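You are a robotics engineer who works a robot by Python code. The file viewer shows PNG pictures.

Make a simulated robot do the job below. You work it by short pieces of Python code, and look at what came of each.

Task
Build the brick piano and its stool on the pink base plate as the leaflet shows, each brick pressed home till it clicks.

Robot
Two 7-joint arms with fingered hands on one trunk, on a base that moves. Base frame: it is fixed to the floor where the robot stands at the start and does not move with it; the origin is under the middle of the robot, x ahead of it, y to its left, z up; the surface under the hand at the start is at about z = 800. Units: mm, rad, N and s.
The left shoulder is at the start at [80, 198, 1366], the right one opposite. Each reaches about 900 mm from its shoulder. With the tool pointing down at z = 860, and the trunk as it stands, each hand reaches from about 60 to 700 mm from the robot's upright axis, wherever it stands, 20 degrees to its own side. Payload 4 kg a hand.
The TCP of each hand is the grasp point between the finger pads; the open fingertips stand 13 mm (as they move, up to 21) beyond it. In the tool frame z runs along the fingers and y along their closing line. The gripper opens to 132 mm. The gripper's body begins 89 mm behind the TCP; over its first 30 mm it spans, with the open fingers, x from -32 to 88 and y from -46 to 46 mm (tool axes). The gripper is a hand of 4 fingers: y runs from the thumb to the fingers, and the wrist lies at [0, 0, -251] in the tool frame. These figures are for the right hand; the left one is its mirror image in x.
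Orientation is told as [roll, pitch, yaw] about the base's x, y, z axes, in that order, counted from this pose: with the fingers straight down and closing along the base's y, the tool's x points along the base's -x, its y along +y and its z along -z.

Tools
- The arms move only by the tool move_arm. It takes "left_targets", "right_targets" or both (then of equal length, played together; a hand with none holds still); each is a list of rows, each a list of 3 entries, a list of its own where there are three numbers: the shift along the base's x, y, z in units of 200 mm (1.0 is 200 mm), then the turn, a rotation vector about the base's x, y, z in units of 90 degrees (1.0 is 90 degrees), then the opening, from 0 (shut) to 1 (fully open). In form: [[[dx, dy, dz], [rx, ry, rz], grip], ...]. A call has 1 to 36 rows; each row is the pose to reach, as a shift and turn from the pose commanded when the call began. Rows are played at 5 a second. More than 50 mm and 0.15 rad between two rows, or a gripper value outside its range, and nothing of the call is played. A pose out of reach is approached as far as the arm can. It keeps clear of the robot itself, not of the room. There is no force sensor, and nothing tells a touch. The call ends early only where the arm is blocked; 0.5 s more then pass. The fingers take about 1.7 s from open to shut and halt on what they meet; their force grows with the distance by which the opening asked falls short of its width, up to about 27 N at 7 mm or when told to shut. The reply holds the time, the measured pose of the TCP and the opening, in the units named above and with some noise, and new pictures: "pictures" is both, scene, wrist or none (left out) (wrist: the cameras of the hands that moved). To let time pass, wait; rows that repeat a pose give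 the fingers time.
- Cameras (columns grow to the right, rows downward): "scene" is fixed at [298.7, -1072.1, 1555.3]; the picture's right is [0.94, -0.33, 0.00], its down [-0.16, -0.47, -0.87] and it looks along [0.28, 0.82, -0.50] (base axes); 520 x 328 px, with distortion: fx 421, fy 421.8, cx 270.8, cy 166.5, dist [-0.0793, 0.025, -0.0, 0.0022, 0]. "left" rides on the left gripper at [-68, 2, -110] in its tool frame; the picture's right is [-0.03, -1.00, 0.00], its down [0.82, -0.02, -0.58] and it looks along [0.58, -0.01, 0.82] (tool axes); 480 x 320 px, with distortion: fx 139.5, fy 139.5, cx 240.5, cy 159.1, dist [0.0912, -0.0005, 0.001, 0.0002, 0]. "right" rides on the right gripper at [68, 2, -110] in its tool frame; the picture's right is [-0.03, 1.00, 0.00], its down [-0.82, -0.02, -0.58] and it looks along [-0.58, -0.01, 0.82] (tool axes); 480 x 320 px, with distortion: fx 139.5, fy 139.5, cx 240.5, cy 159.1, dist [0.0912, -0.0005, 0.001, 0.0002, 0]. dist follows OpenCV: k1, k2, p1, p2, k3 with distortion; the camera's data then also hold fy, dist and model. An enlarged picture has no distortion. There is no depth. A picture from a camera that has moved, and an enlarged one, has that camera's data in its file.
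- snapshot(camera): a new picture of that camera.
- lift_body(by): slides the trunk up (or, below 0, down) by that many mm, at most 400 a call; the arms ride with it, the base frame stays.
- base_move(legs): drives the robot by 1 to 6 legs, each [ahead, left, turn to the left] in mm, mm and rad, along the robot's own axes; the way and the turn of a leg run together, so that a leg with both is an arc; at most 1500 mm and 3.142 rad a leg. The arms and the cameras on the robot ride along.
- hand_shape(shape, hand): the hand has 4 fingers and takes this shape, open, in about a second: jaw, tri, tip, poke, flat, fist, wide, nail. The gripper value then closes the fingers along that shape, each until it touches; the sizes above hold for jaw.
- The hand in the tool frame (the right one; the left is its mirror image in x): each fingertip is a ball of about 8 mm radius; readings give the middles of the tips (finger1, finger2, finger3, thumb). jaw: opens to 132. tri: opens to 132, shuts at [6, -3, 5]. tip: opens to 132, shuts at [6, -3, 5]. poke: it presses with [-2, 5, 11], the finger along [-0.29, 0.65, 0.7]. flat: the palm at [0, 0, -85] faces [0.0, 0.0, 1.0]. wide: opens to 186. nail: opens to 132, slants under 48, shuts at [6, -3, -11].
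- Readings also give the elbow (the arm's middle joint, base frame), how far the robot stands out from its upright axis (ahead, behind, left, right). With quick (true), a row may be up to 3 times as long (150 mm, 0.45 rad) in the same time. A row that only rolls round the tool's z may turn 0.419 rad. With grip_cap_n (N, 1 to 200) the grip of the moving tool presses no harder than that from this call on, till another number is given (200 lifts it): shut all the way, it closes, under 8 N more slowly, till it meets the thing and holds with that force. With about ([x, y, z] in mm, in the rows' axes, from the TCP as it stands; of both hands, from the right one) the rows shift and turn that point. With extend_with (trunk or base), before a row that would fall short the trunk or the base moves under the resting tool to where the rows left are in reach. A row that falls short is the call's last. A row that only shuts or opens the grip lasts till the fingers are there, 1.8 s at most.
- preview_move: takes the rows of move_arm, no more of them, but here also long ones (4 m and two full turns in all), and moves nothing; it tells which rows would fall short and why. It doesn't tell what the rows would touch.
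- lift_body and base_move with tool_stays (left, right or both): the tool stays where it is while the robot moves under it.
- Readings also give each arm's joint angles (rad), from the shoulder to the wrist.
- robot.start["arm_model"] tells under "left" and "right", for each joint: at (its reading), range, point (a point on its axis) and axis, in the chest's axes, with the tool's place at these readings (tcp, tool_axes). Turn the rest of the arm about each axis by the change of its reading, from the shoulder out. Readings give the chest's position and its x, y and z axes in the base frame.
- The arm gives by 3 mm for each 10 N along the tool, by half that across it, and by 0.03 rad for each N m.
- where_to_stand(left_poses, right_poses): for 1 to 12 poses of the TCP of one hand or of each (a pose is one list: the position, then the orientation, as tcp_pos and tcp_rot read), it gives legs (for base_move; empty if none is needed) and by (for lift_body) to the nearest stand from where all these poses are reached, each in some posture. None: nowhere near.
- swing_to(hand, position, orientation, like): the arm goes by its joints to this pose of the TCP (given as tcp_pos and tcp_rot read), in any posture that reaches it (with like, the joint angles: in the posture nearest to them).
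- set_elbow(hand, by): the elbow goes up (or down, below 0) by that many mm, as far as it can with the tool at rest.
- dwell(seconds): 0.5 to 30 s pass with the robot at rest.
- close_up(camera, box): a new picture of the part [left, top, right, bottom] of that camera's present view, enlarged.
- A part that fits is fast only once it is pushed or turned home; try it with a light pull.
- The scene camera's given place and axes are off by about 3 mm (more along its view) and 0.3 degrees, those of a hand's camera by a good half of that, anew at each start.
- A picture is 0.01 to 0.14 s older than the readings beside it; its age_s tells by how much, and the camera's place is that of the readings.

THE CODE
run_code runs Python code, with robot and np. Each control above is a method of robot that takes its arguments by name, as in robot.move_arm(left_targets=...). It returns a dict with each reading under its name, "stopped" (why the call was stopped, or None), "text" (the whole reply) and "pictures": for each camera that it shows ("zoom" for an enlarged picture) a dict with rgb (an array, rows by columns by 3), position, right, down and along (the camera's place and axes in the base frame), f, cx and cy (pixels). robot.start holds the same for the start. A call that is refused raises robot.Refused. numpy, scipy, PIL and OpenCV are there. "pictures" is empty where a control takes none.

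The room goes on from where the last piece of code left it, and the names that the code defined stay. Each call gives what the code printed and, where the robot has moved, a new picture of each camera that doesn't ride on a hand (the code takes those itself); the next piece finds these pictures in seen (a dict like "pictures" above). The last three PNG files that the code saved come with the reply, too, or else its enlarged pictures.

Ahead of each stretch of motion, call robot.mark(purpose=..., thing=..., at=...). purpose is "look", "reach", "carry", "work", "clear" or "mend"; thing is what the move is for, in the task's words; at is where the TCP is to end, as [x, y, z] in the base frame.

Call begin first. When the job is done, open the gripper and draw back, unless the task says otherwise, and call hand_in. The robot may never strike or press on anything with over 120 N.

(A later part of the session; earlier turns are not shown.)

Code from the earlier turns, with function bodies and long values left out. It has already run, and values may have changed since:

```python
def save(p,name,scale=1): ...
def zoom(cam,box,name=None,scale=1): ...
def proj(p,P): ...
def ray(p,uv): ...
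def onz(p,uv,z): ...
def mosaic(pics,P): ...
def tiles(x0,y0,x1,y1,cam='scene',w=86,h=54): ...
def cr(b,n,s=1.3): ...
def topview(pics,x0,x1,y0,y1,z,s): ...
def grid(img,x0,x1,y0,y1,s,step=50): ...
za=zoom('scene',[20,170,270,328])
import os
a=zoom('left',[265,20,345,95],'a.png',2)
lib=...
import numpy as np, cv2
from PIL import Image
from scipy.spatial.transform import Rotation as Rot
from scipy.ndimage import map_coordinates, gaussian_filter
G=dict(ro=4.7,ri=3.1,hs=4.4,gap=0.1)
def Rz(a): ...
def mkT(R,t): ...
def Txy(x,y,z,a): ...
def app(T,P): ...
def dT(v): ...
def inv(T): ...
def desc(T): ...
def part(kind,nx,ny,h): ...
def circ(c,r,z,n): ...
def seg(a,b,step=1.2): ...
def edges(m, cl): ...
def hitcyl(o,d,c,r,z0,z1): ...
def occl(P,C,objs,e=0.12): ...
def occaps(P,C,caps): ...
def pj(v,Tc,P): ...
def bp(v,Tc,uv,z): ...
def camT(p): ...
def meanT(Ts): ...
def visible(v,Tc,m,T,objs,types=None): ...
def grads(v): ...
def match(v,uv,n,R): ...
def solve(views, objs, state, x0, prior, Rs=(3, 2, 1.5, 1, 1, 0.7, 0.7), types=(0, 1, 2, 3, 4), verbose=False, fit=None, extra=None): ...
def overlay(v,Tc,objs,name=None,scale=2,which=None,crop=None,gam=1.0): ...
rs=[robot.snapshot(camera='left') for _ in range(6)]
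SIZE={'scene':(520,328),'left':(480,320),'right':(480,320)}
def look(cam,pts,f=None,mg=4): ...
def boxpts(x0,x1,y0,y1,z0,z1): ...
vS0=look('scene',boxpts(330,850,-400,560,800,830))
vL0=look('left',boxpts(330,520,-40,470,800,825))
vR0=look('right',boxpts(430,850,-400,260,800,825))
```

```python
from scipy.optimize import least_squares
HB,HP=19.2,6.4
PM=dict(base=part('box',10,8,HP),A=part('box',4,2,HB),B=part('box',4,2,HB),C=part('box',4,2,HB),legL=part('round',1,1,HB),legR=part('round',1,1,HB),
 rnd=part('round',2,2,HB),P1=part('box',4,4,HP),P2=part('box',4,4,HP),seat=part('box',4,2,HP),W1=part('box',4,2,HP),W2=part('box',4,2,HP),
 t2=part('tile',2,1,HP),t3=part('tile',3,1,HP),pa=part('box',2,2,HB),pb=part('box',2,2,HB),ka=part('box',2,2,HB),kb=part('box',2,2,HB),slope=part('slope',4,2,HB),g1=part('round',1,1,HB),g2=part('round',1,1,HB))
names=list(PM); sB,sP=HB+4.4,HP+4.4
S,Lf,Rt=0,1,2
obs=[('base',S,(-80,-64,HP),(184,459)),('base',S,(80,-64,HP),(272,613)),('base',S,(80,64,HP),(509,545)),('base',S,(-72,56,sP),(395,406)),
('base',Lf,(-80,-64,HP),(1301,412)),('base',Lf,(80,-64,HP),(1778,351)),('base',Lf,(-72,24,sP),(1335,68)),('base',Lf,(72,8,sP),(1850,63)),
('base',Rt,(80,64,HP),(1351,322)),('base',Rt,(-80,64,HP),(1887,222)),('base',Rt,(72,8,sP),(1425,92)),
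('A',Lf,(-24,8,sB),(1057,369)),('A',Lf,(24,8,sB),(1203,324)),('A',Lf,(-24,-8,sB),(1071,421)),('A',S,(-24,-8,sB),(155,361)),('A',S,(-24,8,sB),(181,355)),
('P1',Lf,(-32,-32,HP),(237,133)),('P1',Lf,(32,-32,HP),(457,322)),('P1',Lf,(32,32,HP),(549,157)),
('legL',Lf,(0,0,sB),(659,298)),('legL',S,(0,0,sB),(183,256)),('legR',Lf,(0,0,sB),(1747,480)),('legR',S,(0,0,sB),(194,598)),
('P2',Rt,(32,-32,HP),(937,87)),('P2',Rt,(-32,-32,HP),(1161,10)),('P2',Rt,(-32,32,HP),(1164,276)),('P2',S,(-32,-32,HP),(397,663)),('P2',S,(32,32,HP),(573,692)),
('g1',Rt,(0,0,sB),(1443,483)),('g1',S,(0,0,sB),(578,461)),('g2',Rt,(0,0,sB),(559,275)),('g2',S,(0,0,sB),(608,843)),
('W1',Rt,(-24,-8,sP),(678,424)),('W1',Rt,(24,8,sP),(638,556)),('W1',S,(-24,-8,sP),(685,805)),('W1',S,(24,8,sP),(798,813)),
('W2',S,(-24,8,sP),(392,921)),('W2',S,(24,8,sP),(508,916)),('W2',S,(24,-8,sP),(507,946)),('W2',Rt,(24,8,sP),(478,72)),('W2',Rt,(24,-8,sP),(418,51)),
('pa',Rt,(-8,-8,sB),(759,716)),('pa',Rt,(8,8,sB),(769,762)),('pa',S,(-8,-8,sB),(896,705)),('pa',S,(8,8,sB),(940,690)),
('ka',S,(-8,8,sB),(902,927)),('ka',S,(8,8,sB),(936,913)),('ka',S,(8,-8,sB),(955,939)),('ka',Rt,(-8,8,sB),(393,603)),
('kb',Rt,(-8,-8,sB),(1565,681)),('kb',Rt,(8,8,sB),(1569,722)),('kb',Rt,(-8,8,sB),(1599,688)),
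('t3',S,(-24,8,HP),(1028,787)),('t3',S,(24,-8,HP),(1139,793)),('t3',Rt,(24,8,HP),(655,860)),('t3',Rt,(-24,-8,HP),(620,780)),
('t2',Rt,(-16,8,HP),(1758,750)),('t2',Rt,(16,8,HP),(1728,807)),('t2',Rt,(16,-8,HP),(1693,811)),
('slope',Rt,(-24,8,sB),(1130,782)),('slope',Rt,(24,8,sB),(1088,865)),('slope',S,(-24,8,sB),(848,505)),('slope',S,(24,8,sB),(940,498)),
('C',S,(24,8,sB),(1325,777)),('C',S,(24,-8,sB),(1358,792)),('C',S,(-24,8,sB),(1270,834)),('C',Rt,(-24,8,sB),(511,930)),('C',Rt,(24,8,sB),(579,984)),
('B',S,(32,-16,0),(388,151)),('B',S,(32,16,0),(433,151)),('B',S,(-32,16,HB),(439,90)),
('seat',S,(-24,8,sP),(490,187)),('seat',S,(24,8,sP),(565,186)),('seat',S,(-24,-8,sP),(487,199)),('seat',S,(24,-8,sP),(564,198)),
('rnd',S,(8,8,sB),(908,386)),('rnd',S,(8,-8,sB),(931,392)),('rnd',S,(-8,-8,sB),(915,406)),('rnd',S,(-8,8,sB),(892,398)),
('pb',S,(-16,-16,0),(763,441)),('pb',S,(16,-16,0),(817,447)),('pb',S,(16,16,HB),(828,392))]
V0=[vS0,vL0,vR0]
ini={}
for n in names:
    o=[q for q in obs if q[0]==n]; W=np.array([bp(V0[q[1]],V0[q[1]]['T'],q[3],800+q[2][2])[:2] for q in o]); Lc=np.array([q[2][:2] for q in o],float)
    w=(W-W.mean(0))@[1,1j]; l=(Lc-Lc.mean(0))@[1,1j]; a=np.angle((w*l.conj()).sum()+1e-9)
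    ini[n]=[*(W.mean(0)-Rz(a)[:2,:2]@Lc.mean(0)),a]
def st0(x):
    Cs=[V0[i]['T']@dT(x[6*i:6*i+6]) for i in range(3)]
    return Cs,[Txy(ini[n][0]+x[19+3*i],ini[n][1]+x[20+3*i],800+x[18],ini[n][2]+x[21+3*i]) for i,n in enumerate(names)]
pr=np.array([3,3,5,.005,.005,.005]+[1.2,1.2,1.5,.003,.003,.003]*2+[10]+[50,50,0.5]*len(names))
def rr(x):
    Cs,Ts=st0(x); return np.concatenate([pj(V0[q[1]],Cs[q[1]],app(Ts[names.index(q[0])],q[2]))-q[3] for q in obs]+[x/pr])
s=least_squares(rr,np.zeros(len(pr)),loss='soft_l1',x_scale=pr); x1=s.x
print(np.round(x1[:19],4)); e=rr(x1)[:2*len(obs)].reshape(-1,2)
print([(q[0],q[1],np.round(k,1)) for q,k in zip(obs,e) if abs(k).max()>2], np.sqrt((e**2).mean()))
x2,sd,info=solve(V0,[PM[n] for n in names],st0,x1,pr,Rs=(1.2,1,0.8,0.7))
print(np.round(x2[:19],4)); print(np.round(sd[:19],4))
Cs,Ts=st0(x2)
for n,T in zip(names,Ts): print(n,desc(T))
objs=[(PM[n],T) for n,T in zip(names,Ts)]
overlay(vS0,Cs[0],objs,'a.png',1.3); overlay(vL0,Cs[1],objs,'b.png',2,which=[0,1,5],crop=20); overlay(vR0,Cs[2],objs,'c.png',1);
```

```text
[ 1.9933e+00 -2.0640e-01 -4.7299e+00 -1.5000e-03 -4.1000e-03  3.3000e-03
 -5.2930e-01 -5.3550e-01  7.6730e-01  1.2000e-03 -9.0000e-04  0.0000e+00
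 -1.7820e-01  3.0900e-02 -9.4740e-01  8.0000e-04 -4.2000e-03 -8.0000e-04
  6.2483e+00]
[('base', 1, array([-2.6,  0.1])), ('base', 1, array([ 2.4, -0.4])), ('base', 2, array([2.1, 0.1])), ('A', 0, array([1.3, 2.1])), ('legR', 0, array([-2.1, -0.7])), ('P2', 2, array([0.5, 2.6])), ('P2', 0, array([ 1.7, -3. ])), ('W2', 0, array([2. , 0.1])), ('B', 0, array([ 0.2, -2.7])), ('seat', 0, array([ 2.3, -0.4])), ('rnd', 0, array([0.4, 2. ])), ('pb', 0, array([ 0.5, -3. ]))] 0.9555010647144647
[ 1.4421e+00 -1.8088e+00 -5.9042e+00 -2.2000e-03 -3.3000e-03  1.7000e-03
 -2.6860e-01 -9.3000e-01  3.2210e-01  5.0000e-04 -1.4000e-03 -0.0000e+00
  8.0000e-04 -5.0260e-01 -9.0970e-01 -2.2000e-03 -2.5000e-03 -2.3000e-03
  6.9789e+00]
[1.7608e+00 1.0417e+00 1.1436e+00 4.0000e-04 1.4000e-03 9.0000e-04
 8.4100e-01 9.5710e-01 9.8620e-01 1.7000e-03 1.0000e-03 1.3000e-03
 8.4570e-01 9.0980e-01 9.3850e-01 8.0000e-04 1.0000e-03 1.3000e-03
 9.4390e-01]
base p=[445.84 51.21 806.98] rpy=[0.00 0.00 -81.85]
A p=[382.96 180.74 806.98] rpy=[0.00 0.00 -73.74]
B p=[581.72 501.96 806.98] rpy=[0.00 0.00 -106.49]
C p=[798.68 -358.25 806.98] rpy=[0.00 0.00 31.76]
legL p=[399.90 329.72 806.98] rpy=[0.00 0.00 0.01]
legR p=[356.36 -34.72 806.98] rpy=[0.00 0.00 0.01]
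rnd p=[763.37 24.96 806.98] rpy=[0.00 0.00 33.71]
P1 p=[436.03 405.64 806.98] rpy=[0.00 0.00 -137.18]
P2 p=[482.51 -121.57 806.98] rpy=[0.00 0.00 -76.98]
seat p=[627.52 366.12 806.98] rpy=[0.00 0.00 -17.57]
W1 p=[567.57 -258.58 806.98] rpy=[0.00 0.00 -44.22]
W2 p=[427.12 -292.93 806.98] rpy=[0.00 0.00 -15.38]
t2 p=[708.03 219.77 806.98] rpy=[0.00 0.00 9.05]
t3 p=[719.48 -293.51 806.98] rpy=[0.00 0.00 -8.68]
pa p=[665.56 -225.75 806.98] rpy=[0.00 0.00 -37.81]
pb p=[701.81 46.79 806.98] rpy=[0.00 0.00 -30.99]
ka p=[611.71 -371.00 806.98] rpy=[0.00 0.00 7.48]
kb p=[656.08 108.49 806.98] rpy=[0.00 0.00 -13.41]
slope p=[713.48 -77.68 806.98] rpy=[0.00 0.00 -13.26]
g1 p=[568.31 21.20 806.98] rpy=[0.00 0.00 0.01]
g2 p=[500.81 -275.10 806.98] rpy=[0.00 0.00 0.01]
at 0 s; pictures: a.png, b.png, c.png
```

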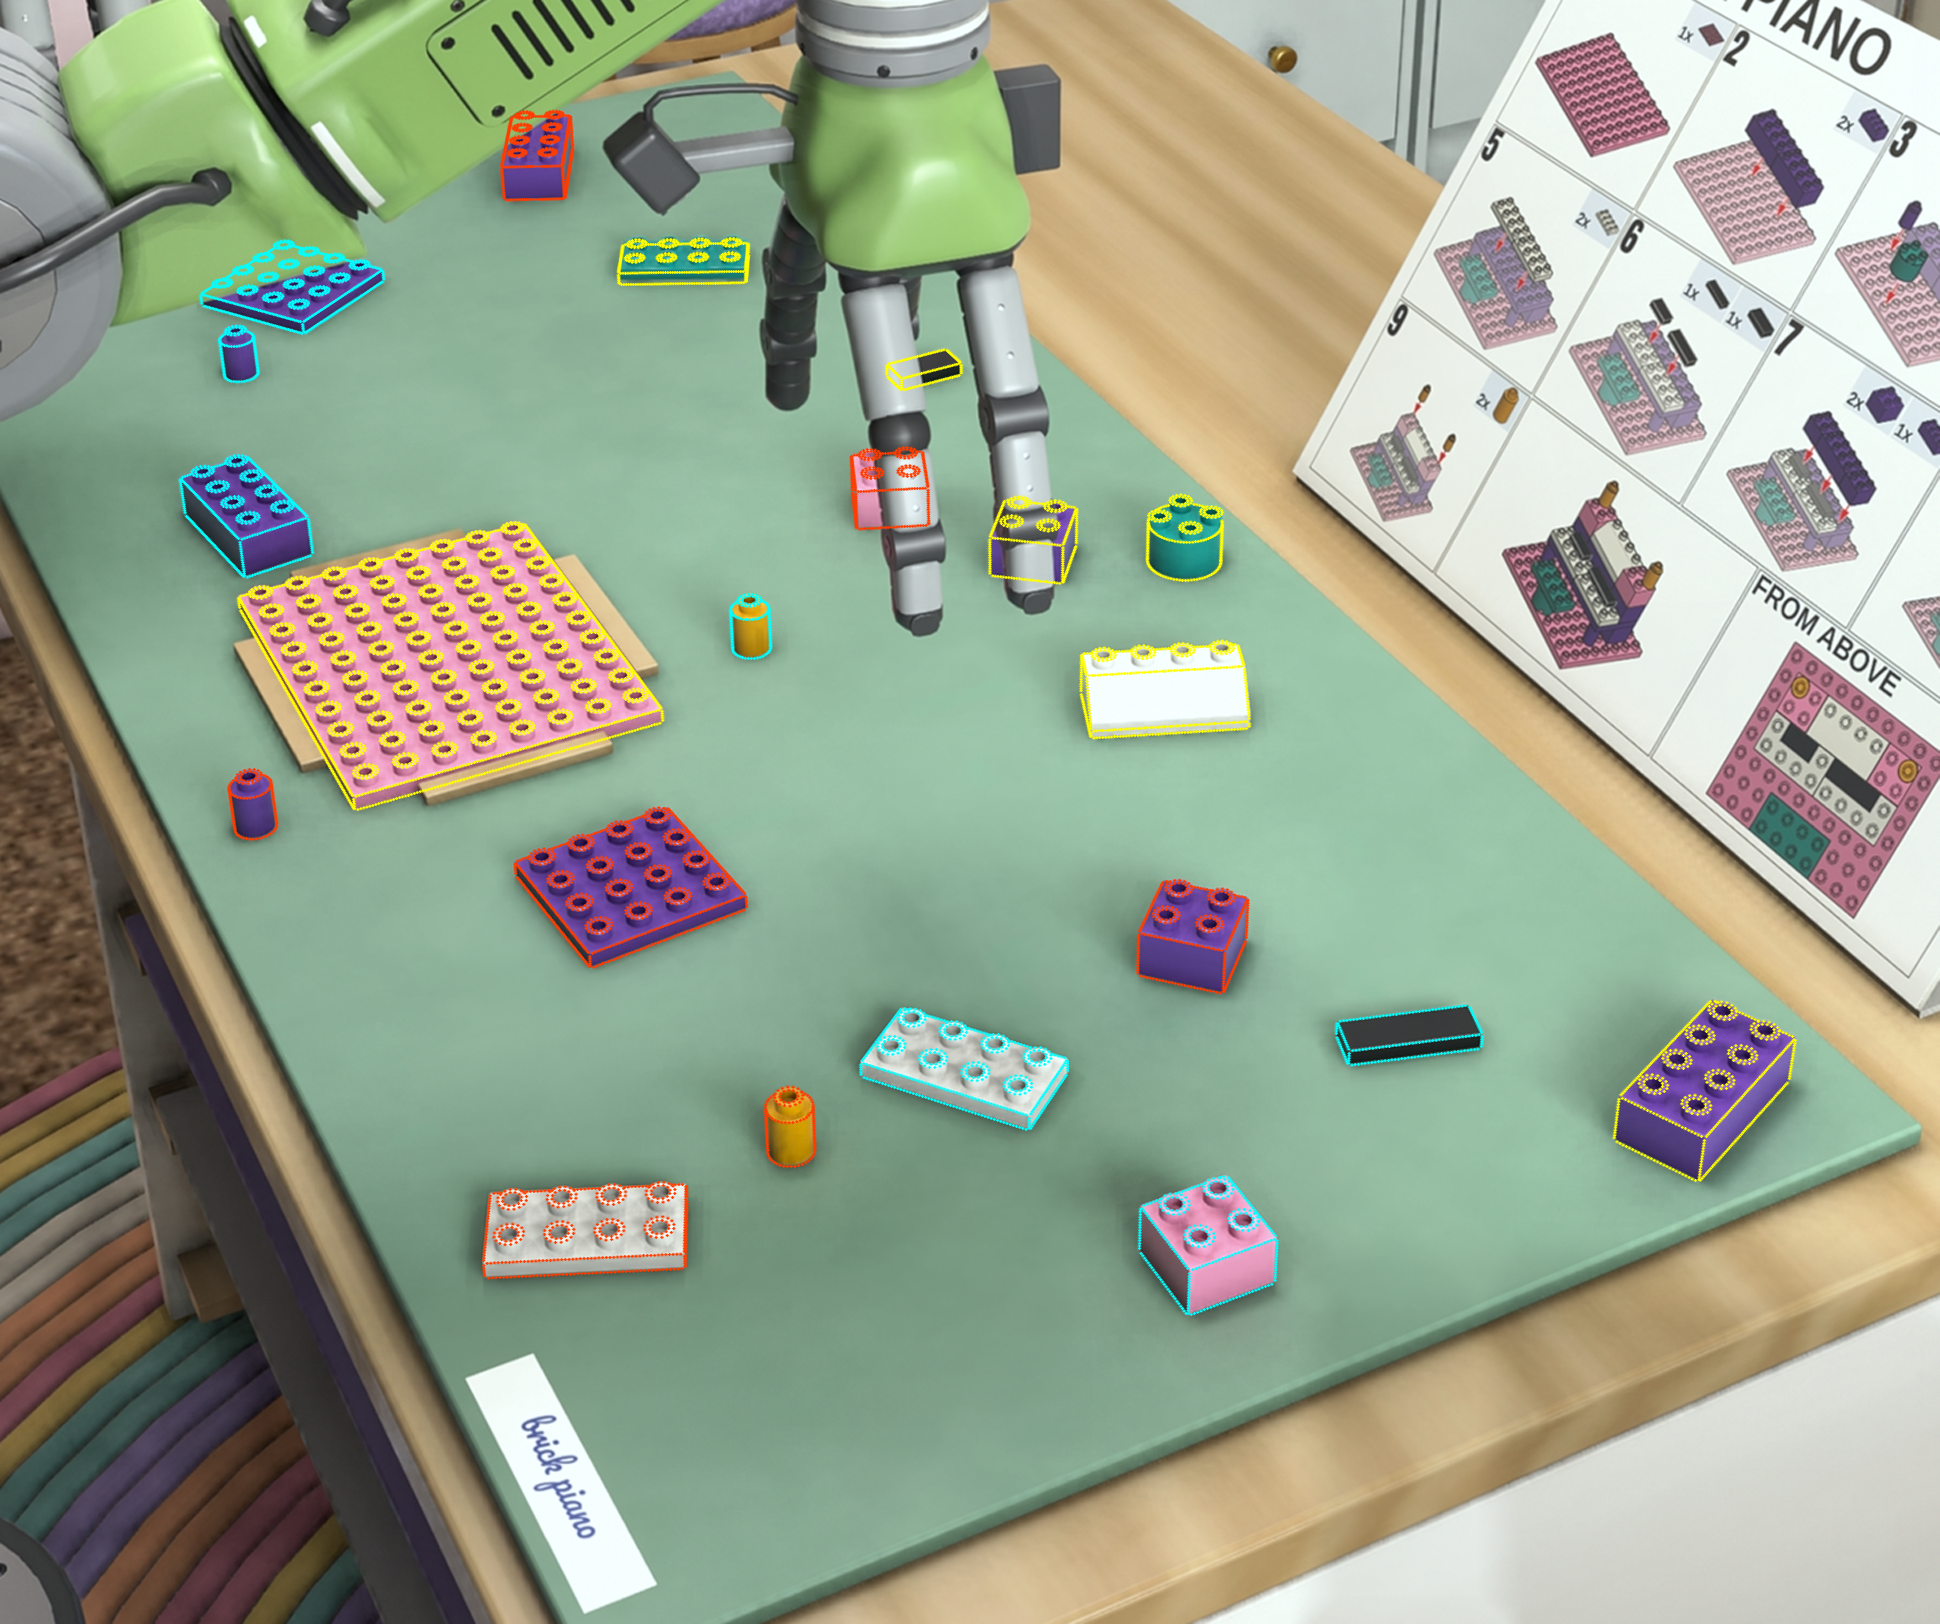

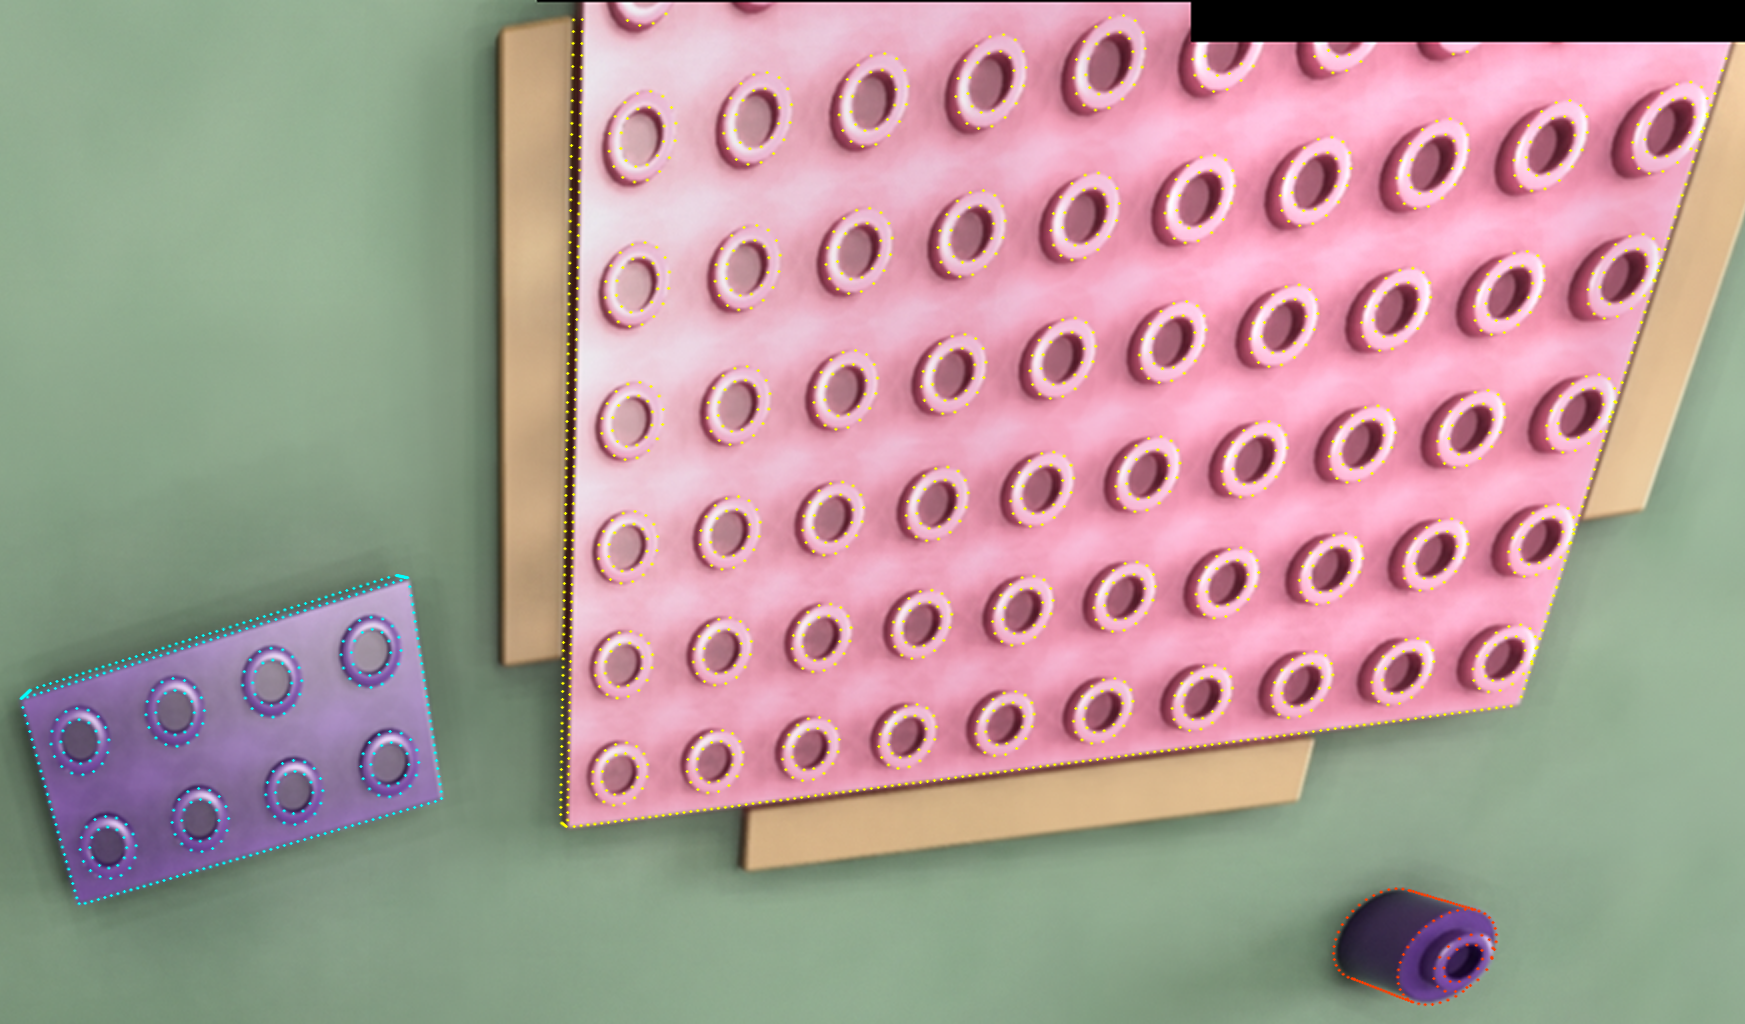

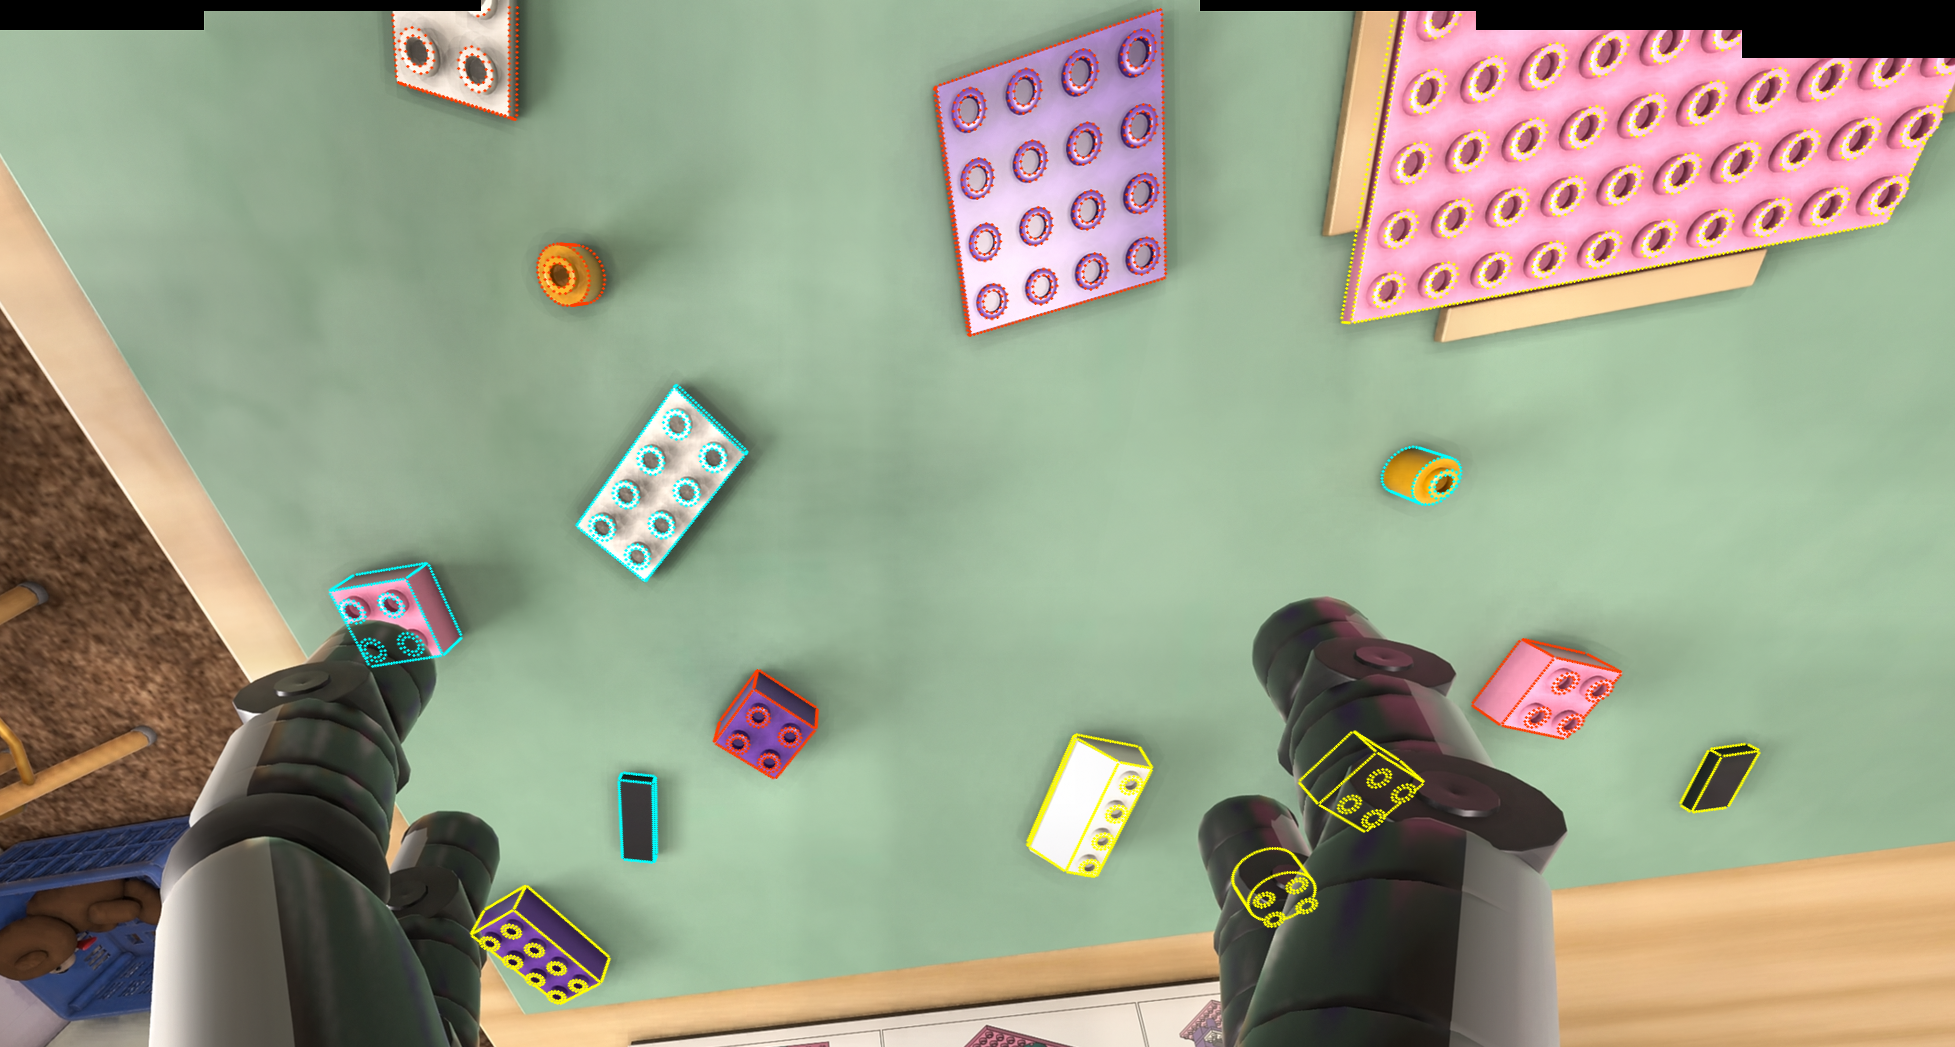

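```python
def geomfit(views,objs,state,x,prior,info):
    O=[i[3] for i in info if len(i[2])]
    def dp(o):
        m=objs[o[1]]; p=o[2]; ty=o[7]; D=np.zeros((6,)+p.shape)
        if len(m['studs']):
            c=m['studs'][np.argmin(((p[:,None,:2]-m['studs'])**2).sum(-1),1)]; r=p[:,:2]-c; r/=np.linalg.norm(r,axis=1)[:,None]+1e-9
            D[0,:,:2]=r*np.isin(ty,(3,5))[:,None]; D[1,:,:2]=r*(ty==4)[:,None]; D[2,:,2]=np.isin(ty,(3,4))
        b=ty<3
        if m['kind']=='round': D[3,:,:2]=-p[:,:2]/np.linalg.norm(p[:,:2],axis=1)[:,None]*b[:,None]
        else:
            D[3,:,0]=-np.sign(p[:,0])*(abs(p[:,0])>m['nx']*8-G['gap']-.01)*b; D[3,:,1]=-np.sign(p[:,1])*(abs(p[:,1])>m['ny']*8-G['gap']-.01)*b
        D[4 if m['h']>10 else 5,:,2]=np.minimum(p[:,2]/m['h'],1)
        return D
    Ds=[dp(o) for o in O]; w=np.sqrt(np.concatenate([o[5] for o in O]))
    def res(y):
        Cs,Ts=state(y[6:]); return np.concatenate([w*np.concatenate([((pj(views[o[0]],Cs[o[0]],app(Ts[o[1]],o[2]+np.tensordot(y[:6],D,1)))-o[3])*o[4]).sum(1) for o,D in zip(O,Ds)]),y[6:]/prior*3])
    s=least_squares(res,np.r_[np.zeros(6),x],loss='cauchy',f_scale=0.7,x_scale=np.r_[np.ones(6),prior],max_nfev=12); return s.x[:6],s.x[6:]
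for it in range(2):
    g,x2=geomfit(V0,[PM[n] for n in names],st0,x2,pr,info); print(np.round(g,2))
    for k_,d in zip(('ro','ri','hs','gap'),g): G[k_]+=d
    x2,sd,info=solve(V0,[PM[n] for n in names],st0,x2,pr,Rs=(0.7,0.6))
print(G,np.round(x2[:19],4))
```

```text
[-0.09 -0.22 -0.1   0.14 -0.54 -0.54]
[-0.   -0.   -0.02  0.   -0.52 -0.53]
{'ro': np.float64(4.603592881798573), 'ri': np.float64(2.8830473726476513), 'hs': np.float64(4.278030394125456), 'gap': np.float64(0.2423485836512803)} [ 1.3929e+00 -1.6289e+00 -2.1135e+00 -1.8000e-03 -3.7000e-03  2.0000e-03
 -1.0230e-01 -8.6070e-01  1.8360e-01  7.0000e-04 -2.0000e-04  8.0000e-04
 -8.0000e-04 -5.3540e-01 -9.5780e-01 -1.9000e-03 -2.1000e-03 -1.8000e-03
  7.9855e+00]
at 0 s; pictures: none, as the robot has not moved
```

```python
G.update(ro=4.62,ri=2.9,hs=4.3,gap=0.22)
x2,sd,info=solve(V0,[PM[n] for n in names],st0,x2,pr,Rs=(0.7,0.6))
Cs,Ts=st0(x2); POSE=dict(zip(names,Ts)); CAL={'scene':x2[0:6].copy(),'left':x2[6:12].copy(),'right':x2[12:18].copy()}; Z0=800+x2[18]
print(Z0,desc(POSE['base']))
zc=dict(za); Tcs=vS0['T']@dT(CAL['scene']); TH=np.radians(8.15)
def uv_(p): return np.round(np.asarray(p)[...,:2]@Rz(TH)[:2,:2],0)
print('foot',uv_(bp(za,Tcs,np.array([620,447])/2,5)),'edge',uv_(bp(za,Tcs,np.array([[495,0],[580,195],[790,650]])/2,798)))
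AM=robot.start['arm_model']
def fk(h,q):
    m=AM[h]; T=np.eye(4); pts=[]
    for i in range(7):
        R=Rot.from_rotvec(np.array(m['axis'][i])*(q[i]-m['at'][i])).as_matrix(); p=np.array(m['point'][i]); pts.append(app(T,p)); T=T@mkT(R,p-R@p)
    return T@mkT(np.array(m['tool_axes']).T,m['tcp']),np.array(pts)
RD=np.diag([-1.,1,-1])
def ik(h,p,psi,stand,zc,q0=None):
    Tc=Txy(stand[0],stand[1],zc,stand[2]); Tt=inv(Tc)@mkT(Rz(psi)@RD,p); m=AM[h]; lo,hi=np.array(m['range']).T
    def r(q):
        T,_=fk(h,q); return np.r_[T[:3,3]-Tt[:3,3],200*Rot.from_matrix(T[:3,:3]@Tt[:3,:3].T).as_rotvec()]
    q0=np.array(m['at']); q0[1:4]=(0.2,0.8,1.0); q0[5]=2.5; q0[6]=np.clip(q0[6]+(psi-stand[2])*(1 if h=='left' else -1),-2.9,2.9)
    s=least_squares(r,q0,bounds=(lo+.01,hi-.01),max_nfev=60); return np.linalg.norm(s.fun),s.x
st=(*(Rz(TH)[:2,:2]@[85,-35]),TH); print(st)
tests=[('A','left',106,20),('A','left',106,90),('C','right',32,20),('C','right',32,70),('rnd','right',34,20),('rnd','right',34,70),('B','left',73,20),('legR','right',98,20),('legR','right',98,80),('legR','left',98,20),('legL','left',98,20),('t2','left',9,14),('t3','right',-9,14),('W2','right',-15,14),('W2','right',-15,80),('base','left',98,30),('base','left',98,150),('base','right',98,30),('base','right',98,150)]
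for n,h,psi,dz in tests:
    print(n,h,dz,[ '%.0f'%ik(h,POSE[n][:3,3]+[0,0,dz],np.radians(psi),st,1373+d)[0] for d in (0,-50,-100,-150,-200)])
```

```text
807.8621357024142 p=[445.86 50.89 807.86] rpy=[0.00 0.00 -81.85]
foot [373. 517.] edge [[ 300.  282.]
 [ 297.  -44.]
 [ 298. -501.]]
(np.float64(89.1033070933111), np.float64(-22.59647461519375), np.float64(0.14224433403753786))
A left 20 ['7', '6', '2', '2', '0']
A left 90 ['4', '1', '5', '13', '43']
C right 20 ['26', '13', '2', '30', '0']
C right 70 ['13', '2', '30', '0', '0']
rnd right 20 ['21', '12', '3', '0', '15']
rnd right 70 ['12', '3', '0', '15', '13']
B left 20 ['0', '0', '0', '0', '0']
legR right 20 ['0', '7', '0', '0', '5']
legR right 80 ['6', '2', '0', '11', '42']
legR left 20 ['1', '4', '0', '3', '1']
legL left 20 ['2', '2', '5', '2', '1']
t2 left 14 ['2', '21', '15', '13', '17']
t3 right 14 ['14', '16', '0', '0', '0']
W2 right 14 ['0', '4', '2', '1', '0']
W2 right 80 ['4', '1', '1', '5', '36']
base left 30 ['1', '4', '2', '3', '4']
base left 150 ['5', '1', '16', '45', '73']
base right 30 ['2', '2', '1', '0', '0']
base right 150 ['1', '3', '12', '42', '70']
at 0 s; pictures: none, as the robot has not moved
```

```python
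LOG=[]; LAST={}
def rec(r,show=True):
    LAST.update({k:v for k,v in r.items() if k not in('pictures',)}); 
    if r['stopped']: print('STOPPED:',r['stopped'])
    return r
def tcpT(r,h): return mkT(Rot.from_euler('xyz',r[h+'_tcp_rot']).as_matrix()@RD,r[h+'_tcp_pos'])
def camnow(h): return camT(robot.snapshot(camera=h)['pictures'][h])
SAMP={'left':[inv(tcpT(robot.start,'left'))@vL0['T']],'right':[inv(tcpT(robot.start,'right'))@vR0['T']]}
def sample(r,hs=('left','right')):
    for h in hs: SAMP[h].append(inv(tcpT(r,h))@camnow(h))
robot.mark(purpose='reach',thing='purple 2x4 brick',at=[398,199,1012])
r=rec(robot.base_move(legs=[[85,-39,float(TH)]])); print(r['text']); sample(r)
for h in SAMP:
    for T in SAMP[h]: print(h,desc(T))
```

```text
clock: 1.8
left_tcp_pos: [401.4, 199.2, 1011.0]
left_tcp_rot: [0.003, 0.007, 0.142]
left_width: 132.0
left_shape: jaw
left_fingertips: [[-17.4, 74.0, 5.1], [18.6, 73.9, 5.0], [17.9, -74.3, 4.8], [-17.5, -73.4, 5.0]]
left_joint angles: [-0.045, -1.098, 1.642, 1.459, 2.014, 2.676, -2.655]
left_elbow: [107.6, 172.4, 1163.5]
right_tcp_pos: [679.1, -140.6, 1010.4]
right_tcp_rot: [0.002, 0.008, 0.141]
right_width: 132.1
right_shape: jaw
right_fingertips: [[17.9, 72.9, 4.9], [-17.5, 74.0, 5.1], [-17.3, -74.0, 4.9], [18.1, -74.4, 5.5]]
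right_joint angles: [-0.016, 0.225, 0.819, 1.012, 1.859, 2.848, 0.304]
right_elbow: [394.4, -186.4, 1150.2]
trunk travel left (down, up): [-775.0, 65.0]
robot x, y, heading: [87.3, -33.5, 0.144]
stands out: [629.0, 275.0, 275.0, 275.0]
chest position: [93.4, -33.9, 1371.1]
chest axes: [[0.99, 0.1408, -0.0048], [-0.1408, 0.99, 0.0008], [0.0049, -0.0001, 1.0]]
left p=[-69.99 2.69 -109.66] rpy=[-35.27 0.12 -91.55]
left p=[-70.41 1.47 -109.29] rpy=[-35.27 0.06 -91.34]
right p=[68.49 0.91 -108.77] rpy=[-35.17 0.14 91.41]
right p=[68.45 2.94 -107.85] rpy=[-35.41 -0.12 91.41]
at 2 s; pictures: scene
```

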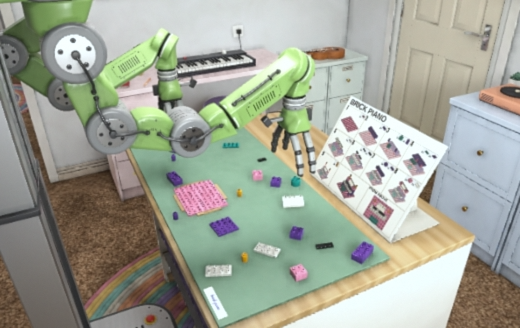

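```python
def TC(h): return meanT(SAMP[h])
def tool(h): return camnow(h)@inv(TC(h))
def split(T,near=0):
    R=T[:3,:3]@RD; psi=np.arctan2(R[1,0]-R[0,1],R[0,0]+R[1,1]); psi+=2*np.pi*np.round((near-psi)/2/np.pi)
    t=Rot.from_matrix(R@Rz(-psi)).as_rotvec(); return np.r_[T[:3,3],t[:2],psi]
def join(s): return mkT(Rot.from_rotvec([s[3],s[4],0]).as_matrix()@Rz(s[5])@RD,s[:3])
CMD={h:split(tool(h)) for h in('left','right')}; GR={'left':1.0,'right':1.0}
def sync(h): CMD[h]=split(tool(h),CMD[h][5])
def W(p=None,psi=None,g=None,v=200,r=25,tilt=None,d=None): return dict(p=p,psi=psi,g=g,v=v,r=r,tilt=tilt,d=d)
def dense(h,wps):
    S_=[np.r_[CMD[h],GR[h]]]
    for w in wps:
        s=S_[-1].copy()
        if w['p'] is not None: s[:3]=w['p']
        if w['d'] is not None: s[:3]+=w['d']
        if w['psi'] is not None: s[5]=np.radians(w['psi'])
        if w['tilt'] is not None: s[3:5]=w['tilt']
        if w['g'] is not None: s[6]=w['g']/132
        S_.append(s)
    pts=[S_[0]]; vs=[]
    for i,w in enumerate(wps):
        a,b=S_[i],S_[i+1]; cur=pts[-1]
        if i<len(wps)-1 and w['r']>0:
            c=S_[i+2]; f1=min(0.49,w['r']/max(np.linalg.norm(b[:3]-a[:3]),1e-6)); f2=min(0.49,w['r']/max(np.linalg.norm(c[:3]-b[:3]),1e-6))
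            e=b+(a-b)*f1; o=b+(c-b)*f2
            for t in np.linspace(0,1,41)[1:]: pts.append(cur+(e-cur)*t); vs.append(w['v'])
            for t in np.linspace(0,1,21)[1:]: pts.append((1-t)**2*e+2*t*(1-t)*b+t*t*o); vs.append(w['v']*(1-t)+wps[i+1]['v']*t)
        else:
            for t in np.linspace(0,1,41)[1:]: pts.append(cur+(b-cur)*t); vs.append(w['v'])
    pts=np.array(pts); D=np.diff(pts,axis=0); dl=np.linalg.norm(D[:,:3],axis=1)
    cum=np.cumsum(dl)-dl/2; vv=np.minimum(np.array(vs,float),np.minimum(np.sqrt(2*500*cum+400),np.sqrt(2*300*(dl.sum()-cum)+200)))
    dt=np.maximum(np.maximum(dl/vv,np.linalg.norm(D[:,3:6],axis=1)/0.68),abs(D[:,6])/0.6)+1e-6
    return pts,np.r_[0,np.cumsum(dt)]
def torows(h,Q,c0):
    R0=join(c0)[:3,:3]
    return [[((q[:3]-c0[:3])/200).tolist(),(Rot.from_matrix(join(q)[:3,:3]@R0.T).as_rotvec()/(np.pi/2)).tolist(),float(np.clip(q[6],0,1))] for q in Q]
def go(left=None,right=None,free=True,preview=False,**kw):
    pl={h:dense(h,w) for h,w in(('left',left),('right',right)) if w}
    N=max(1,int(np.ceil(max(t[-1] for _,t in pl.values())/0.2))); Q={}
    for h,(pts,t) in pl.items():
        n=max(1,int(np.ceil(t[-1]/0.2))); n=min(N,int(n*1.5)) ; tt=np.minimum(np.arange(1,N+1)/n,1)*t[-1]
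        Q[h]=np.stack([np.interp(tt,t,pts[:,k]) for k in range(7)],1)
    if preview:
        ix=np.unique(np.linspace(0,N-1,min(N,36)).astype(int))
        print(robot.preview_move(**{h+'_targets':torows(h,Q[h][ix],CMD[h]) for h in Q})['text'],N); return
    for a in range(0,N,36):
        r=rec(robot.move_arm(**{h+'_targets':torows(h,Q[h][a:a+36],CMD[h]) for h in Q},**kw))
        for h in Q: e=Q[h][a:a+36][-1]; CMD[h]=e[:6].copy(); GR[h]=e[6]
        if r['stopped']: print(r['text']); break
    sample(r)
    for h in Q:
        m=split(tool(h),CMD[h][5]); e=m-CMD[h]
        print('%s t=%.1f rows %d at %s psi %.2f tilt %s | err %s mm %s deg | w %.1f elbow %s'%(h,r['clock'],N,np.round(m[:3],2),np.degrees(m[5]),np.round(np.degrees(m[3:5]),2),np.round(e[:3],2),np.round(np.degrees(e[3:]),2),r[h+'_width'],r[h+'_elbow']))
        if free: CMD[h]=m
    return r
for h in CMD: print(h,np.round(CMD[h],4))
def yaw(T): return np.degrees(np.arctan2(T[1,0],T[0,0]))
pA=POSE['A'][:3,3]
w=[W(pA+[0,0,55],psi=yaw(POSE['A'])+180,g=52,tilt=(0,0))]
go(left=w,preview=True)
```

```text
left [4.0166430e+02 1.9880950e+02 1.0108108e+03 2.5000000e-03 7.4000000e-03
 1.4010000e-01]
right [ 6.792250e+02 -1.398097e+02  1.010082e+03 -1.100000e-03  5.900000e-03
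  1.410000e-01]
every row is in reach
left fingertips at the last pose, as now bent (base frame): [[303.0, 177.0, 858.0], [313.0, 143.0, 858.0], [455.0, 184.0, 858.0], [445.0, 219.0, 858.0]] 13
at 2 s; pictures: scene
```

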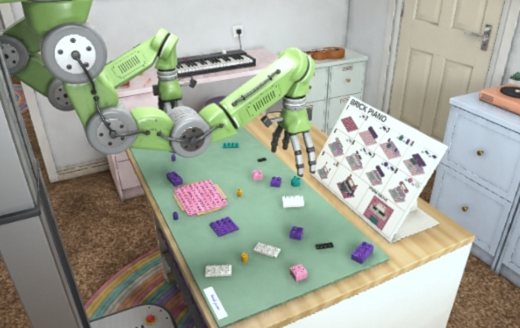

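```python
robot.mark(purpose='reach',thing='purple 2x4 brick',at=(pA+[0,0,19.5]).tolist())
r=go(left=w); print(r['text'])
for h in SAMP:
    for T in SAMP[h]: print(h,desc(T))
def corners(n,T=None,pad=3):
    m=PM[n]; return app(POSE[n] if T is None else T,boxpts(-m['nx']*8-pad,m['nx']*8+pad,-m['ny']*8-pad,m['ny']*8+pad,0,m['h']+5))
v1=look('left',np.vstack([corners('A'),corners('base')])); print(v1['nt'],v1['drift'])
def Cc(v): return v['T']@dT(CAL[v['cam']])
overlay(v1,Cc(v1),[(PM[n],POSE[n]) for n in('base','A')],'a.png',1.5);
```

```text
left t=5.5 rows 13 at [381.32 177.85 863.83] psi 106.03 tilt [0.26 0.01] | err [-1.71 -2.34  0.97] mm [ 0.26  0.01 -0.2 ] deg | w 50.5 elbow [73.9, 174.5, 1053.4]
clock: 5.5
left_tcp_pos: [380.9, 178.7, 864.3]
left_tcp_rot: [-0.002, -0.004, 1.85]
left_width: 50.5
left_shape: jaw
left_fingertips: [[-18.1, 32.6, 6.2], [17.9, 32.9, 5.7], [18.0, -32.9, 6.3], [-17.6, -33.9, 5.0]]
left_joint angles: [-0.126, -0.593, 0.571, 1.892, 2.241, 2.379, -0.632]
left_elbow: [73.9, 174.5, 1053.4]
right_tcp_pos: [676.4, -140.2, 1011.0]
right_tcp_rot: [-0.001, 0.002, 0.142]
right_width: 132.1
right_shape: jaw
right_fingertips: [[17.9, 72.9, 4.9], [-17.5, 74.0, 5.1], [-17.3, -74.0, 4.9], [18.1, -74.4, 5.5]]
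right_joint angles: [-0.016, 0.215, 0.857, 0.979, 1.88, 2.826, 0.325]
right_elbow: [389.4, -187.9, 1149.6]
left joints allow a turn about the tool's z of: [2.443, -3.665]
trunk travel left (down, up): [-775.0, 65.0]
robot x, y, heading: [86.9, -33.4, 0.144]
stands out: [626.0, 275.0, 275.0, 275.0]
chest position: [87.8, -32.1, 1366.0]
chest axes: [[0.99, 0.1409, -0.0018], [-0.1409, 0.99, 0.0], [0.0017, 0.0002, 1.0]]
left p=[-69.99 2.69 -109.66] rpy=[-35.27 0.12 -91.55]
left p=[-70.41 1.47 -109.29] rpy=[-35.27 0.06 -91.34]
left p=[-68.72 1.74 -108.83] rpy=[-35.22 0.02 -91.49]
right p=[68.49 0.91 -108.77] rpy=[-35.17 0.14 91.41]
right p=[68.45 2.94 -107.85] rpy=[-35.41 -0.12 91.41]
right p=[68.37 2.97 -109.07] rpy=[-35.35 0.13 91.32]
8 [0. 0. 0.]
at 6 s; pictures: scene, a.png
```

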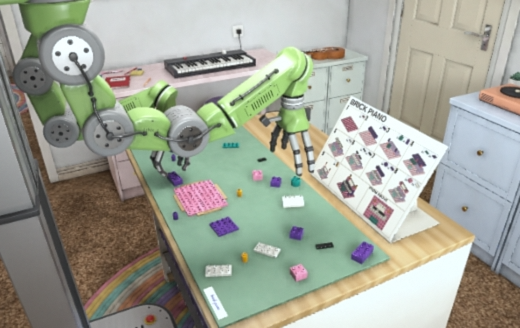

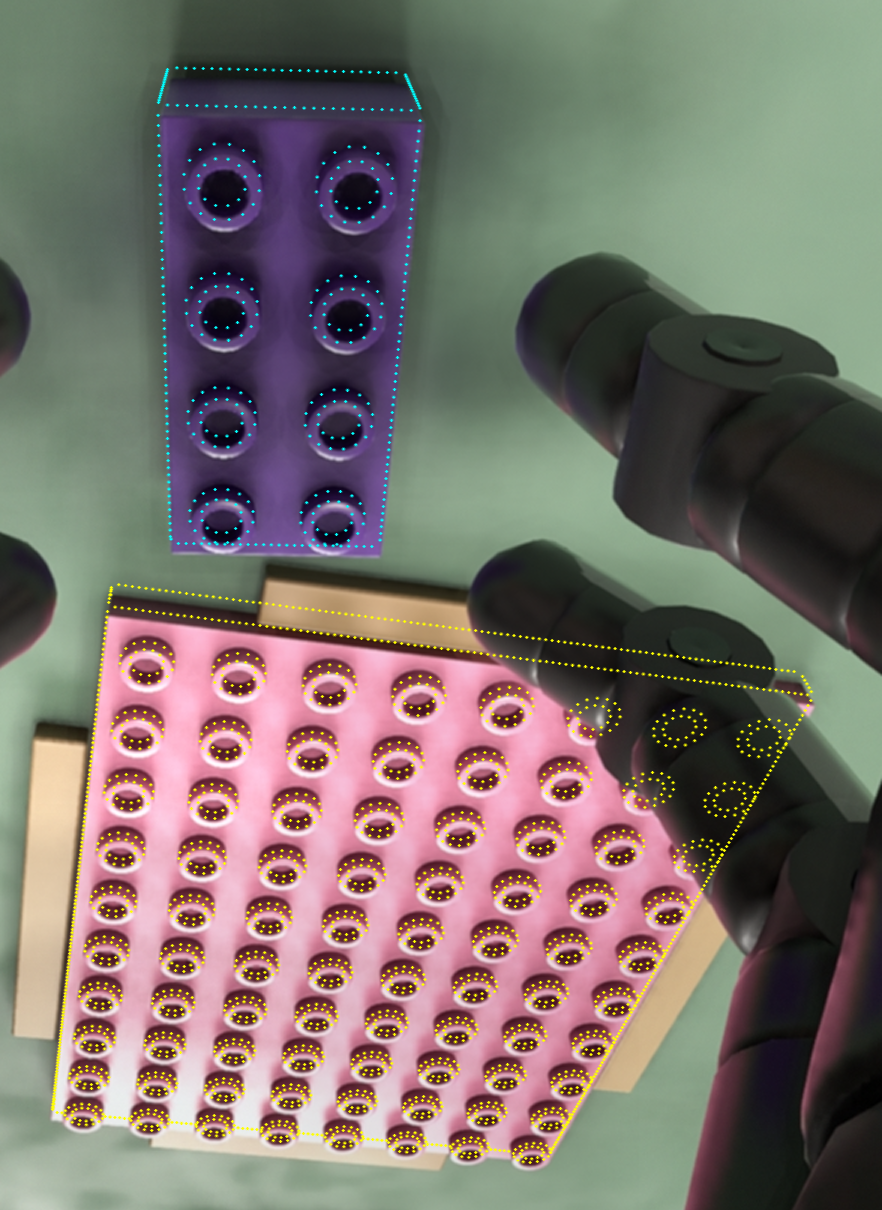

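```python
NOM={'left':mkT(Rot.from_euler('xyz',[-35.28,0.07,-91.44],degrees=True).as_matrix(),[-68.4,2.1,-109.6]),'right':mkT(Rot.from_euler('xyz',[-35.28,-0.0,91.42],degrees=True).as_matrix(),[68.4,2.1,-109.6])}
def TC(h): return NOM[h]
for h in CMD: sync(h)
def addcaps(v):
    v['caps']=[]
    for h in('left','right'):
        if v['cam'] not in (h,'scene'): continue
        Tt=tool(h)
        for f in LAST[h+'_fingertips']:
            f=np.array(f,float); sg=np.sign(f[1]) if abs(f[1])>1 else 1
            ky=min(abs(f[1])+26,max(50,abs(f[1])+4))*sg; k=np.array([f[0],ky,f[2]-42]); b=np.array([np.sign(f[0])*18,sg*36,-85])
            for t in np.linspace(0,1,10): v['caps'].append((app(Tt,f+(k-f)*t),8.7+4*t))
            for t in np.linspace(0,1,6): v['caps'].append((app(Tt,k+(b-k)*t),13))
    return v
def view(cam,ns,extra=None):
    P=[corners(n) for n in ns]+([extra] if extra is not None else [])
    v=addcaps(look(cam,np.vstack(P))); v['ns']=list(ns); return v
addcaps(v1)
v2=view('right',['rnd','pb','kb','slope','pa','t3','C','t2']); v3=view('scene',['base','rnd','pb','kb','t2','seat','B','C','W2'])
VS=[vS0,vL0,vR0,v1,v2,v3]; cams=['scene','left','right']
P0={n:POSE[n].copy() for n in names}; nv=len(VS)
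def st1(x):
    Cs=[v['T']@dT(x[6*cams.index(v['cam']):][:6]+x[19+3*len(names)+6*i:][:6]) for i,v in enumerate(VS)]
    return Cs,[Txy(P0[n][0,3]+x[19+3*i],P0[n][1,3]+x[20+3*i],800+x[18],np.radians(yaw(P0[n]))+x[21+3*i]) for i,n in enumerate(names)]
def prv(v): return [1e-3]*3+[1e-6]*3 if v['cam']=='scene' else [.15]*3+[.0005]*3
pr1=np.r_[pr,np.concatenate([prv(v) for v in VS])]
x=np.zeros(len(pr1)); x[:19]=x2[:19]
x,sd,info=solve(VS,[PM[n] for n in names],st1,x,pr1,Rs=(2,1.5,1,0.7,0.6))
print(np.round(x[:19],4)); print(np.round(sd[:19],4)); print(np.round(x[19+3*len(names):].reshape(-1,6),4))
Cs,Ts=st1(x); objs=[(PM[n],T) for n,T in zip(names,Ts)]
for n,T in zip(names,Ts): print(n,desc(T))
im=overlay(v1,Cs[3],objs,None,1.5)
def drawtips(im,v,Tc,h,s):
    Tt=v['T']@inv(TC(h))
    for f in LAST[h+'_fingertips']:
        c=app(Tt,f); d=c-Tc[:3,3]; D=np.linalg.norm(d); d/=D; a=np.cross(d,[0,0,1]); a/=np.linalg.norm(a); b=np.cross(d,a); t=np.linspace(0,6.28,40)[:,None]
        for u in pj(v,Tc,c+8/np.sqrt(1-64/D/D)*(np.cos(t)*a+np.sin(t)*b)): cv2.circle(im,tuple(((u+.5)*s).astype(int).tolist()),1,(0,255,0),-1)
    return im
Image.fromarray(drawtips(im,v1,Cs[3],'left',1.5)).save('a.png'); Image.fromarray(drawtips(overlay(v2,Cs[4],objs,None,0.9),v2,Cs[4],'right',0.9)).save('b.png')
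```

```text
[ 3.7034e+00 -1.9986e+00 -1.8348e+00 -1.7000e-03 -5.5000e-03  6.0000e-04
 -6.4910e-01 -4.0690e-01  1.0198e+00  3.0000e-03  1.6000e-03 -1.1000e-03
  4.4500e-02  1.3200e-02 -6.3700e-01 -2.3000e-03 -2.0000e-03 -3.2000e-03
  7.8223e+00]
[1.6444e+00 9.2150e-01 8.1870e-01 3.0000e-04 1.2000e-03 7.0000e-04
 2.1660e-01 5.6740e-01 7.7920e-01 7.0000e-04 1.0000e-03 1.2000e-03
 3.4350e-01 6.8350e-01 8.5020e-01 8.0000e-04 1.0000e-03 1.1000e-03
 9.4170e-01]
[[ 0.000e+00 -0.000e+00  0.000e+00  0.000e+00  0.000e+00 -0.000e+00]
 [ 2.130e-02  9.670e-02 -8.780e-02 -2.000e-04 -0.000e+00  2.000e-04]
 [ 4.187e-01 -1.027e-01  1.054e-01  1.000e-04  1.500e-03 -4.000e-04]
 [-3.140e-02 -1.031e-01  9.800e-02  3.000e-04  1.000e-04 -3.000e-04]
 [-4.180e-01  1.029e-01 -1.118e-01 -2.000e-04 -1.600e-03  3.000e-04]
 [-0.000e+00  0.000e+00 -0.000e+00 -0.000e+00 -0.000e+00  0.000e+00]]
base p=[445.98 51.32 807.82] rpy=[0.00 0.00 -81.72]
A p=[382.89 180.51 807.82] rpy=[0.00 0.00 -73.73]
B p=[580.38 501.31 807.82] rpy=[0.00 0.00 -106.36]
C p=[798.60 -356.23 807.82] rpy=[0.00 0.00 31.87]
legL p=[399.42 328.87 807.82] rpy=[0.00 0.00 0.01]
legR p=[356.92 -34.54 807.82] rpy=[0.00 0.00 0.01]
rnd p=[762.46 26.05 807.82] rpy=[0.00 0.00 34.05]
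P1 p=[435.24 404.55 807.82] rpy=[0.00 0.00 -136.98]
P2 p=[482.95 -121.04 807.82] rpy=[0.00 0.00 -76.81]
seat p=[627.49 369.51 807.82] rpy=[0.00 0.00 -17.70]
W1 p=[568.06 -257.50 807.82] rpy=[0.00 0.00 -44.11]
W2 p=[428.14 -291.99 807.82] rpy=[0.00 0.00 -15.26]
t2 p=[707.16 219.97 807.82] rpy=[0.00 0.00 9.36]
t3 p=[719.67 -291.80 807.82] rpy=[0.00 0.00 -8.32]
pa p=[665.79 -224.38 807.82] rpy=[0.00 0.00 -37.76]
pb p=[701.00 47.07 807.82] rpy=[0.00 0.00 -31.09]
ka p=[612.23 -369.38 807.82] rpy=[0.00 0.00 7.59]
kb p=[655.61 108.81 807.82] rpy=[0.00 0.00 -13.23]
slope p=[713.10 -76.71 807.82] rpy=[0.00 0.00 -13.12]
g1 p=[568.25 21.50 807.82] rpy=[0.00 0.00 0.01]
g2 p=[501.54 -274.07 807.82] rpy=[0.00 0.00 0.01]
at 6 s; pictures: a.png, b.png
```

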